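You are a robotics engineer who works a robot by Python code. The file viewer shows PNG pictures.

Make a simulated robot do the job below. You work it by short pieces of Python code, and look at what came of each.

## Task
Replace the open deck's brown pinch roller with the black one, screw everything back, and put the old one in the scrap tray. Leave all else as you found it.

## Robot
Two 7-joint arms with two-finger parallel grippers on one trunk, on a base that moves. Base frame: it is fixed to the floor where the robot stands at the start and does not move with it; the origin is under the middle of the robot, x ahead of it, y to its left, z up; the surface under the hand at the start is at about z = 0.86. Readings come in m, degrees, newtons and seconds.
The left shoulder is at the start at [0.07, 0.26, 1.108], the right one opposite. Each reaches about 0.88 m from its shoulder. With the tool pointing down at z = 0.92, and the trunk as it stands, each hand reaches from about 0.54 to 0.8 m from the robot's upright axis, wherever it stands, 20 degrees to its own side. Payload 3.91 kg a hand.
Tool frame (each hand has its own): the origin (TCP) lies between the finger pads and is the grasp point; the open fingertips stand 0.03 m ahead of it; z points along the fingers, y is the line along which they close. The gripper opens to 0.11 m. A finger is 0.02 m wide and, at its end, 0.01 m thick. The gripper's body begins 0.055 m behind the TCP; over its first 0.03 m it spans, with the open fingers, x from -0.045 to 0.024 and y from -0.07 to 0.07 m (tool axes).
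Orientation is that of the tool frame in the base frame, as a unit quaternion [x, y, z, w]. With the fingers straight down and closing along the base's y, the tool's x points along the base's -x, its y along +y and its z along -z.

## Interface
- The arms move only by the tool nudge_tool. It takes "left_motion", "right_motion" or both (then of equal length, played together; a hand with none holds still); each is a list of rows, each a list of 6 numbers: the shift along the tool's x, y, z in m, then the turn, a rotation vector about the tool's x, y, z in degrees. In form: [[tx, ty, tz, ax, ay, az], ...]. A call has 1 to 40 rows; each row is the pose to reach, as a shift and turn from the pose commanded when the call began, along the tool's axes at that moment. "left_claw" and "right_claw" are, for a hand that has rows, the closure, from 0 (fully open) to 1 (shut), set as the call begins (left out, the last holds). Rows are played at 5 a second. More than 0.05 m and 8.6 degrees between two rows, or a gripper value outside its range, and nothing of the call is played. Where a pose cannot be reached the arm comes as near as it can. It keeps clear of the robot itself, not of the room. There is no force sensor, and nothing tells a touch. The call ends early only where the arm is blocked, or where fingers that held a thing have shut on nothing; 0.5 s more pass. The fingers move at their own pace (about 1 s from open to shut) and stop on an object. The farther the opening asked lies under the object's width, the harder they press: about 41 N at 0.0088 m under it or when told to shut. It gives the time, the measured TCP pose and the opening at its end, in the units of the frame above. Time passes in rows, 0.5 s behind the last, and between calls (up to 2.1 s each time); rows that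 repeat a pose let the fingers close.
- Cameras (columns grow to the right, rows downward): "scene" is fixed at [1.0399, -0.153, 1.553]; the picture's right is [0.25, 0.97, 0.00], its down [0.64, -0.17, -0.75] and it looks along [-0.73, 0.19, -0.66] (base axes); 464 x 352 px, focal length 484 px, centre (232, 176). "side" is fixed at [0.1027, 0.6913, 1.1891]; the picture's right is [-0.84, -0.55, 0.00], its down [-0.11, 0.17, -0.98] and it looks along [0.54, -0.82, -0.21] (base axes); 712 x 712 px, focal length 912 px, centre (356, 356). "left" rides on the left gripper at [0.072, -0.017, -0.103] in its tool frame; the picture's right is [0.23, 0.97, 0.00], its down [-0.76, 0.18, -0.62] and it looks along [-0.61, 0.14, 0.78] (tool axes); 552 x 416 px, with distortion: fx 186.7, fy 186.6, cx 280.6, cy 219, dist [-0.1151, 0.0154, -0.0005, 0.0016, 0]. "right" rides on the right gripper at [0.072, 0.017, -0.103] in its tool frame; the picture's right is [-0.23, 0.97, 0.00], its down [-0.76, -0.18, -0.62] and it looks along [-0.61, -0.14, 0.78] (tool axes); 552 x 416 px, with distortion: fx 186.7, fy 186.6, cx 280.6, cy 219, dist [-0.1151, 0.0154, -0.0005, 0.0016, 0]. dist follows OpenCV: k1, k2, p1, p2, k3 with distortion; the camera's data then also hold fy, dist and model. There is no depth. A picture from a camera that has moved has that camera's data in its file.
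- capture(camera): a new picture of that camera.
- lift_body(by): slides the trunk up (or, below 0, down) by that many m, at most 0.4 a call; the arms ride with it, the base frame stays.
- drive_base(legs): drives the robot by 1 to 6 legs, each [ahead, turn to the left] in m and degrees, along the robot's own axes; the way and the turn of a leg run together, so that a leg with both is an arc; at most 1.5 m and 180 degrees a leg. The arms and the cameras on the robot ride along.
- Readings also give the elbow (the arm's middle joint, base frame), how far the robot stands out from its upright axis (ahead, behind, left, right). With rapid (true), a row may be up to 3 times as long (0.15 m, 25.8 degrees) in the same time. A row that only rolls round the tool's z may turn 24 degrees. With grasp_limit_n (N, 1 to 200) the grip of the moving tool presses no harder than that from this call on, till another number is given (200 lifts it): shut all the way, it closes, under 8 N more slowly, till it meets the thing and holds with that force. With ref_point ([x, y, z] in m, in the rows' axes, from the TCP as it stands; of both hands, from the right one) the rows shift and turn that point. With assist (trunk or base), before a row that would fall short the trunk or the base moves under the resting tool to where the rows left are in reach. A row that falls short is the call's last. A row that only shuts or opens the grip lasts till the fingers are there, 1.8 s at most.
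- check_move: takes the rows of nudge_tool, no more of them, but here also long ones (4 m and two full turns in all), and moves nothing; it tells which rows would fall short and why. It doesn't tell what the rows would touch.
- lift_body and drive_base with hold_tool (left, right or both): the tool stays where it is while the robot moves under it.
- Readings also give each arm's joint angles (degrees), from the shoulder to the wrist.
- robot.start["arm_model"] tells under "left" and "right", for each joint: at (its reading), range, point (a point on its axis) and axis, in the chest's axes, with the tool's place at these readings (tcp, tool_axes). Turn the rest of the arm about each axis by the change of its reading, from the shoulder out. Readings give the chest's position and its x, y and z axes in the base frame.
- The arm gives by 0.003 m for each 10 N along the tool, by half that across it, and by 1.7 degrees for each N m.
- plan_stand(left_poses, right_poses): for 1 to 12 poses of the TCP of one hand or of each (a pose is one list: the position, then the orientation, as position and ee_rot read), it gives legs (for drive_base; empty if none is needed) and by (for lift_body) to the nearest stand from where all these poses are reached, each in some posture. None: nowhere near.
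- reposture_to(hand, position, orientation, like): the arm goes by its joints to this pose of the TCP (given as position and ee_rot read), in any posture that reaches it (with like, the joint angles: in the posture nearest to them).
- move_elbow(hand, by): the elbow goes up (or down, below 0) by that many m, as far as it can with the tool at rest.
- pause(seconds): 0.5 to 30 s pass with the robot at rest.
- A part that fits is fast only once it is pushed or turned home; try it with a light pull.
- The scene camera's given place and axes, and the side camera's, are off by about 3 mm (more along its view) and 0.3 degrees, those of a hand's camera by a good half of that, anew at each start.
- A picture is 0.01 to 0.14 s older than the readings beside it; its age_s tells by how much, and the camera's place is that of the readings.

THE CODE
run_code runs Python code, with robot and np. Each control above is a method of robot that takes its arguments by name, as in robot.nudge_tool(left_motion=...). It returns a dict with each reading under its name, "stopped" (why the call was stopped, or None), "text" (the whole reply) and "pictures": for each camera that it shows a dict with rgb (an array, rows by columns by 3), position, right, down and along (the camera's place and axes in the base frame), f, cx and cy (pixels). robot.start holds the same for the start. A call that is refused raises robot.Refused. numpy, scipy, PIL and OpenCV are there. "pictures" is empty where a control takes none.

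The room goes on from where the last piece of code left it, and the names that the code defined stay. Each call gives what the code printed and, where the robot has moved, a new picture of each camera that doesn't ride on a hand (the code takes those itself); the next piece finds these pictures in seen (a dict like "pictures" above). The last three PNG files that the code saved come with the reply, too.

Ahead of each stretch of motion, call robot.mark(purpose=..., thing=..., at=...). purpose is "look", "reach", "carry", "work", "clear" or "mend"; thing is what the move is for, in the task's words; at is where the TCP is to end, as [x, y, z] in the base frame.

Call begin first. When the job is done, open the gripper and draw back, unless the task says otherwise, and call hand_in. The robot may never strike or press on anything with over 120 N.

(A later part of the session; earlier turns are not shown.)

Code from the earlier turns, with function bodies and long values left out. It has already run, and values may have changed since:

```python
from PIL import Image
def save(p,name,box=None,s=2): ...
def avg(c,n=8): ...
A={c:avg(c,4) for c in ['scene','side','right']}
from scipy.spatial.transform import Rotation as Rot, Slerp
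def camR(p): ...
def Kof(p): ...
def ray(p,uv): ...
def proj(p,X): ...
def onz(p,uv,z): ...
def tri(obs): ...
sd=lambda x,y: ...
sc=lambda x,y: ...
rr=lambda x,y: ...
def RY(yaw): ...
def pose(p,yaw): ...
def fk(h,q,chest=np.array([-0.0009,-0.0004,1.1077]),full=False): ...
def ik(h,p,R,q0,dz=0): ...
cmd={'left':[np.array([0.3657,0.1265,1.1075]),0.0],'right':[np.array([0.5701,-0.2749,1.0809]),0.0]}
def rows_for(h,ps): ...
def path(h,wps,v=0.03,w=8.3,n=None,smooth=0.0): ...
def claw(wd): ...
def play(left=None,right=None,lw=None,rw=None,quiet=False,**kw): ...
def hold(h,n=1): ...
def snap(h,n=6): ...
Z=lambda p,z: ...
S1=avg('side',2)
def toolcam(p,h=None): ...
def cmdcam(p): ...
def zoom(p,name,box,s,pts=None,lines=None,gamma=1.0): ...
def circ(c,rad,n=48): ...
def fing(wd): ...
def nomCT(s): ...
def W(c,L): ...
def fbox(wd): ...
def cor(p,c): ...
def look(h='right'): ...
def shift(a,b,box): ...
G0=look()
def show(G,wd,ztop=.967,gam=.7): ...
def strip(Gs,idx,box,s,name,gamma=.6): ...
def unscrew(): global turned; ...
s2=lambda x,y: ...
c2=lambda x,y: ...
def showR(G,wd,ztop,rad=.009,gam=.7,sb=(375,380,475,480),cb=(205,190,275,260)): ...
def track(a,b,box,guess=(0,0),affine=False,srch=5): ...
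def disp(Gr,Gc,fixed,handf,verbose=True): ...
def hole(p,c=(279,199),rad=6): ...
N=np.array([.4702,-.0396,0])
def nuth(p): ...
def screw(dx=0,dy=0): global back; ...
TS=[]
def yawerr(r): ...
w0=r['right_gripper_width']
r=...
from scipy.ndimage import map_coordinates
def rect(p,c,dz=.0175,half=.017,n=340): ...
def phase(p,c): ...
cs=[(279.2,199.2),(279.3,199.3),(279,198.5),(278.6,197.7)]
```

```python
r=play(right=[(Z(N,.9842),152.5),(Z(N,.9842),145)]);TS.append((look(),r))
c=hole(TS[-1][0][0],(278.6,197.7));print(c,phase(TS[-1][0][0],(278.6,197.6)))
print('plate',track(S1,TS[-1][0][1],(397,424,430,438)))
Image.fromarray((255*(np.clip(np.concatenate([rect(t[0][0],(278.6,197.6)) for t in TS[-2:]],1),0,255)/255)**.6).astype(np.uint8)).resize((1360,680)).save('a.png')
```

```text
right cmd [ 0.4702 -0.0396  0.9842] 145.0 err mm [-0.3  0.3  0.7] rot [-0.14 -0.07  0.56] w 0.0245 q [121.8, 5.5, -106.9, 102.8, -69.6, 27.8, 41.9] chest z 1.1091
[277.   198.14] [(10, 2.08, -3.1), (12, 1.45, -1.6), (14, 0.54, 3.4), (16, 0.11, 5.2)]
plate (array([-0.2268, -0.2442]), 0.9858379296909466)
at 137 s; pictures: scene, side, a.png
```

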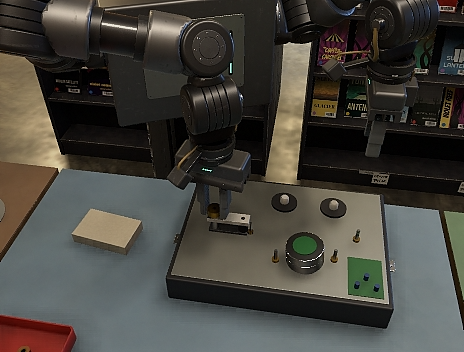

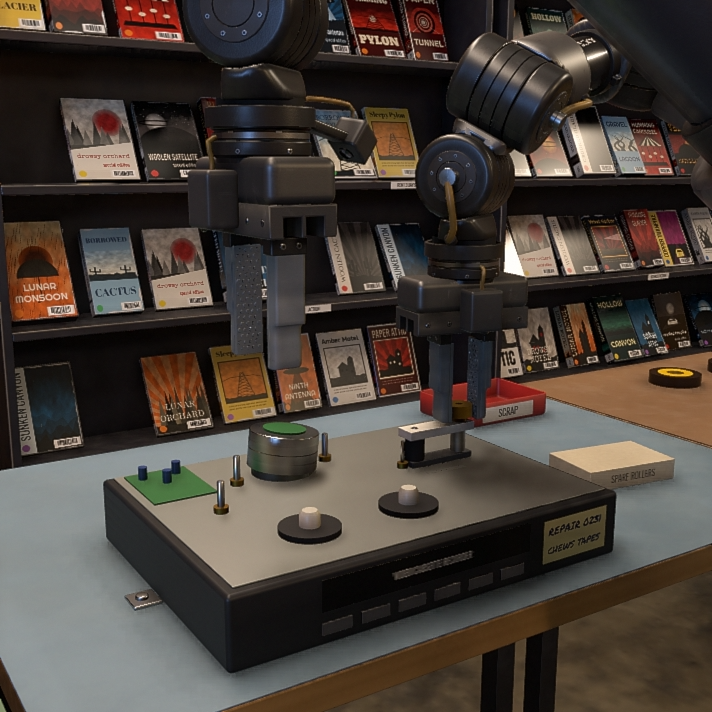

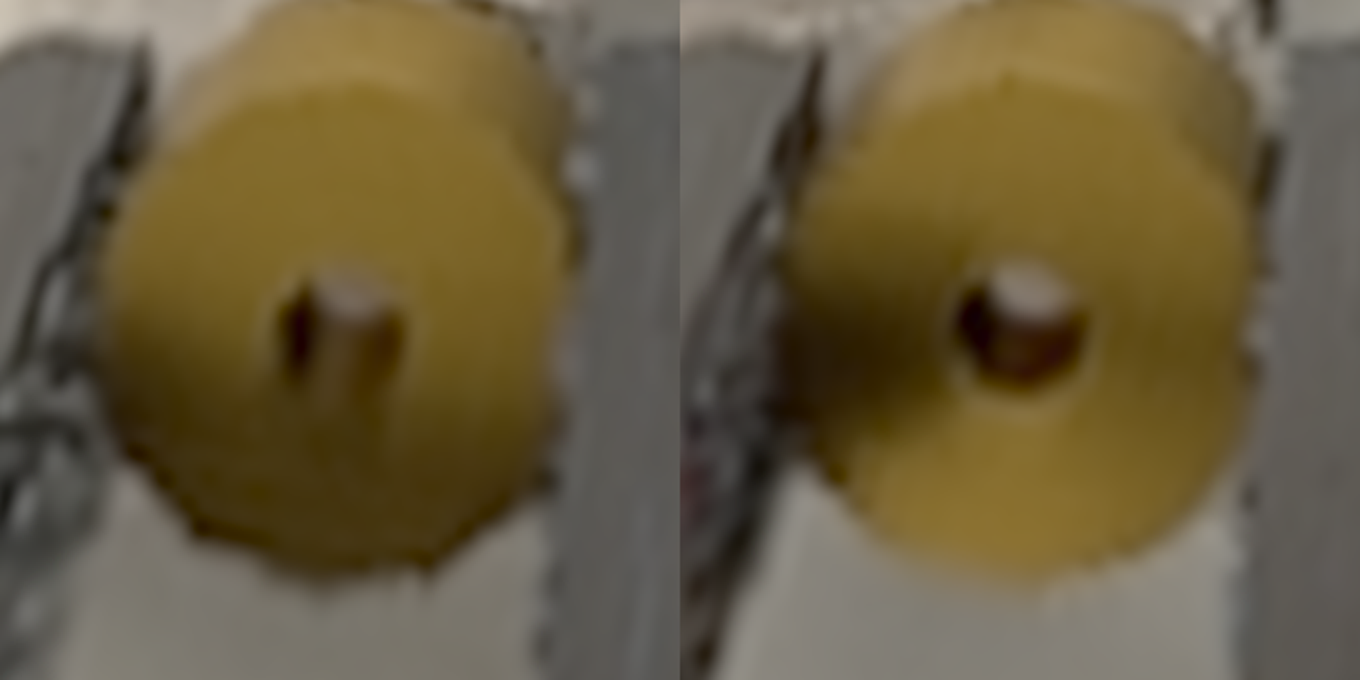

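```python
robot.mark(purpose='clear',thing='thumb nut',at=[.51,-.16,1.09])
r=play(right=hold('right')+path('right',[(Z(N,1.025),145,.018),([.485,-.08,1.07],145),([.51,-.16,1.09],145)],v=.032),rw=0.07)
F=look()
strip([(0,S1),F],1,(390,375,550,475),4.4,'a.png')
strip([(0,0,A['scene']),F],2,(195,190,265,245),10,'b.png')
save(F[0],'c.png')
print('plate',track(S1,F[1],(397,424,430,438)),'nut',track(A['side'],F[1],(447,400,470,426)),'tray',track(S1,F[1],(485,385,548,422)),'box',track(S1,F[1],(548,440,680,490)),'deck',track(S1,F[1],(270,480,620,600)))
```

```text
right cmd [ 0.51 -0.16  1.09] 145.0 err mm [ 0.4  0.6 -4.6] rot [0.14 0.07 0.09] w 0.0698 q [138.0, 16.1, -121.4, 97.4, -68.6, 43.3, 21.7] chest z 1.1084
plate (array([-0.1315, -0.2145]), 0.9886088720850021) nut (array([-0.3997, -0.1244]), 0.9723109496297234) tray (array([-0.0803, -0.0257]), 0.9879907491868786) box (array([ 0.119 , -0.0471]), 0.9751523789478105) deck (array([0.029 , 0.0104]), 0.9839845060070861)
at 140 s; pictures: scene, side, a.png, b.png, c.png
```

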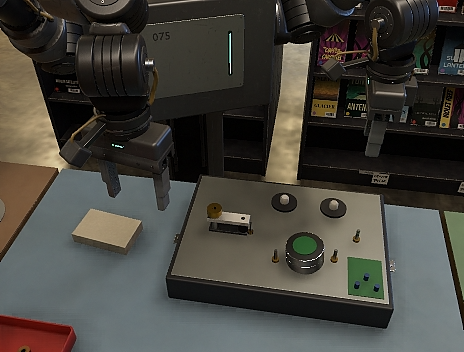

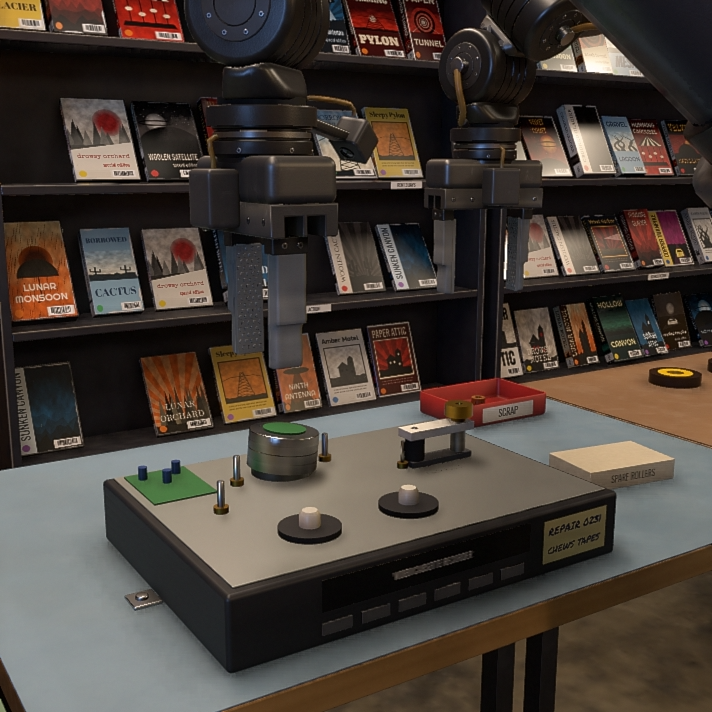

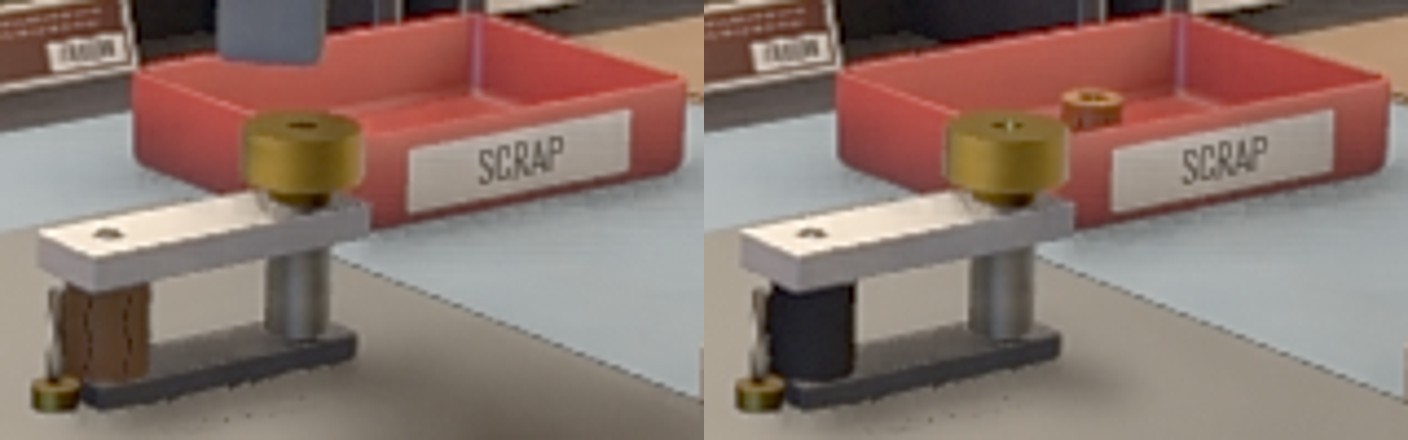

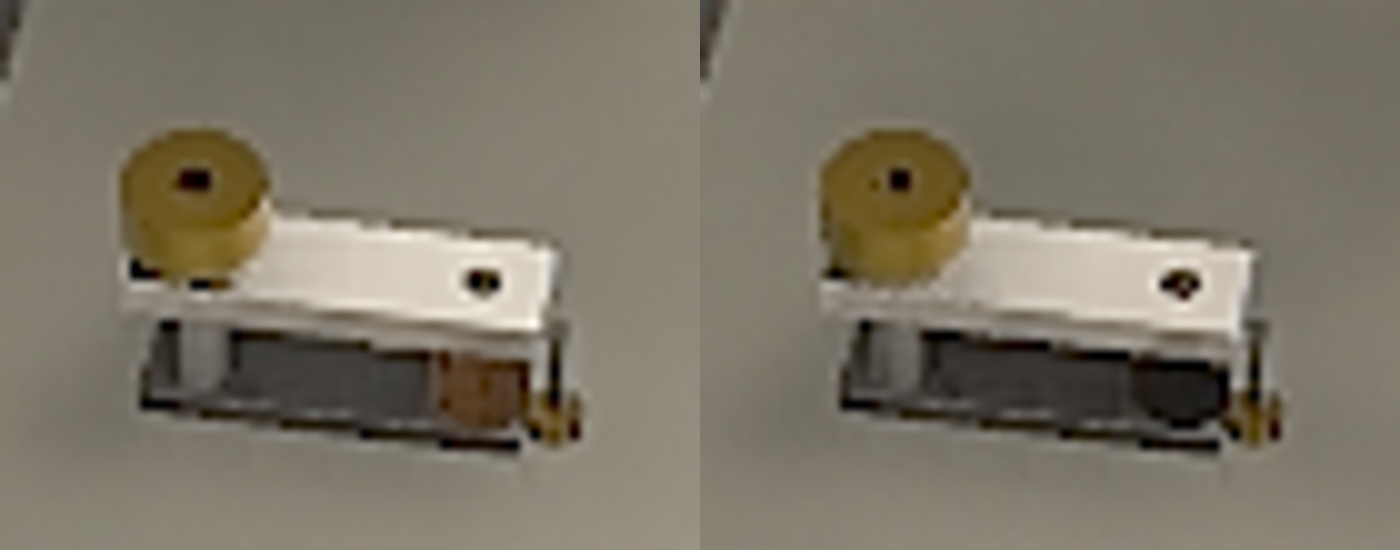

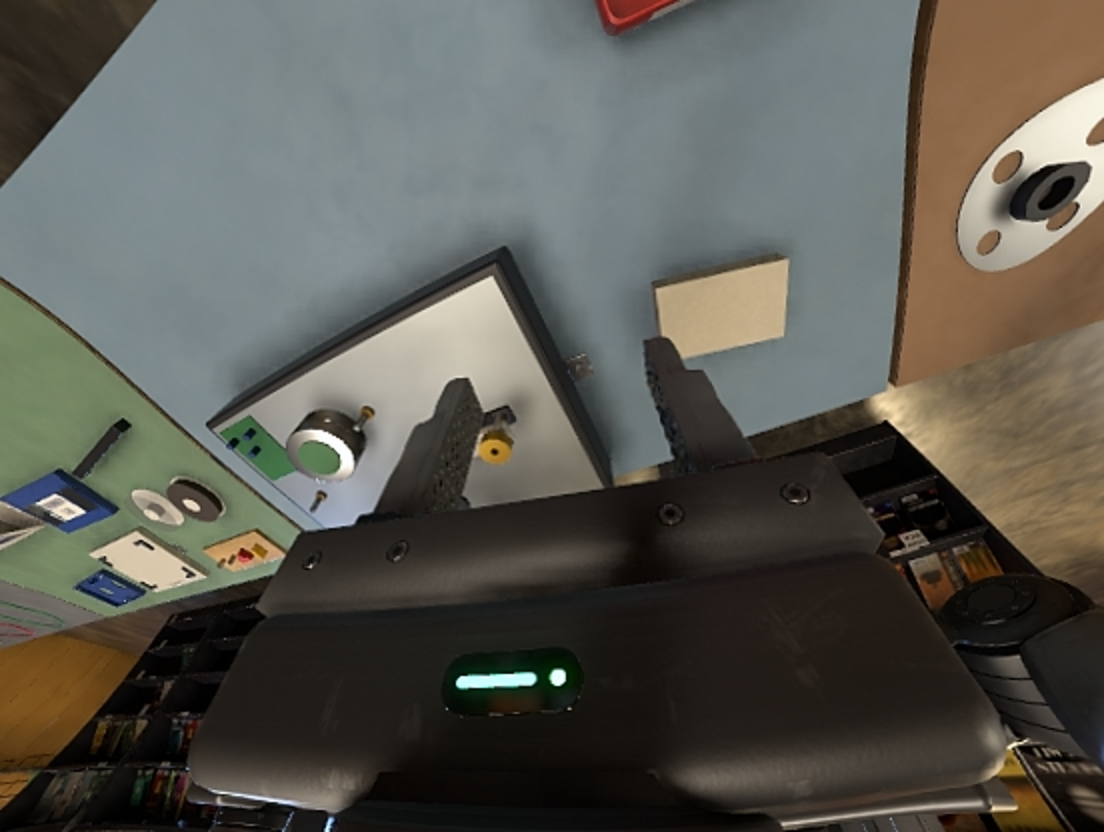

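Request:
hand_in()

```text
Handed in.
```

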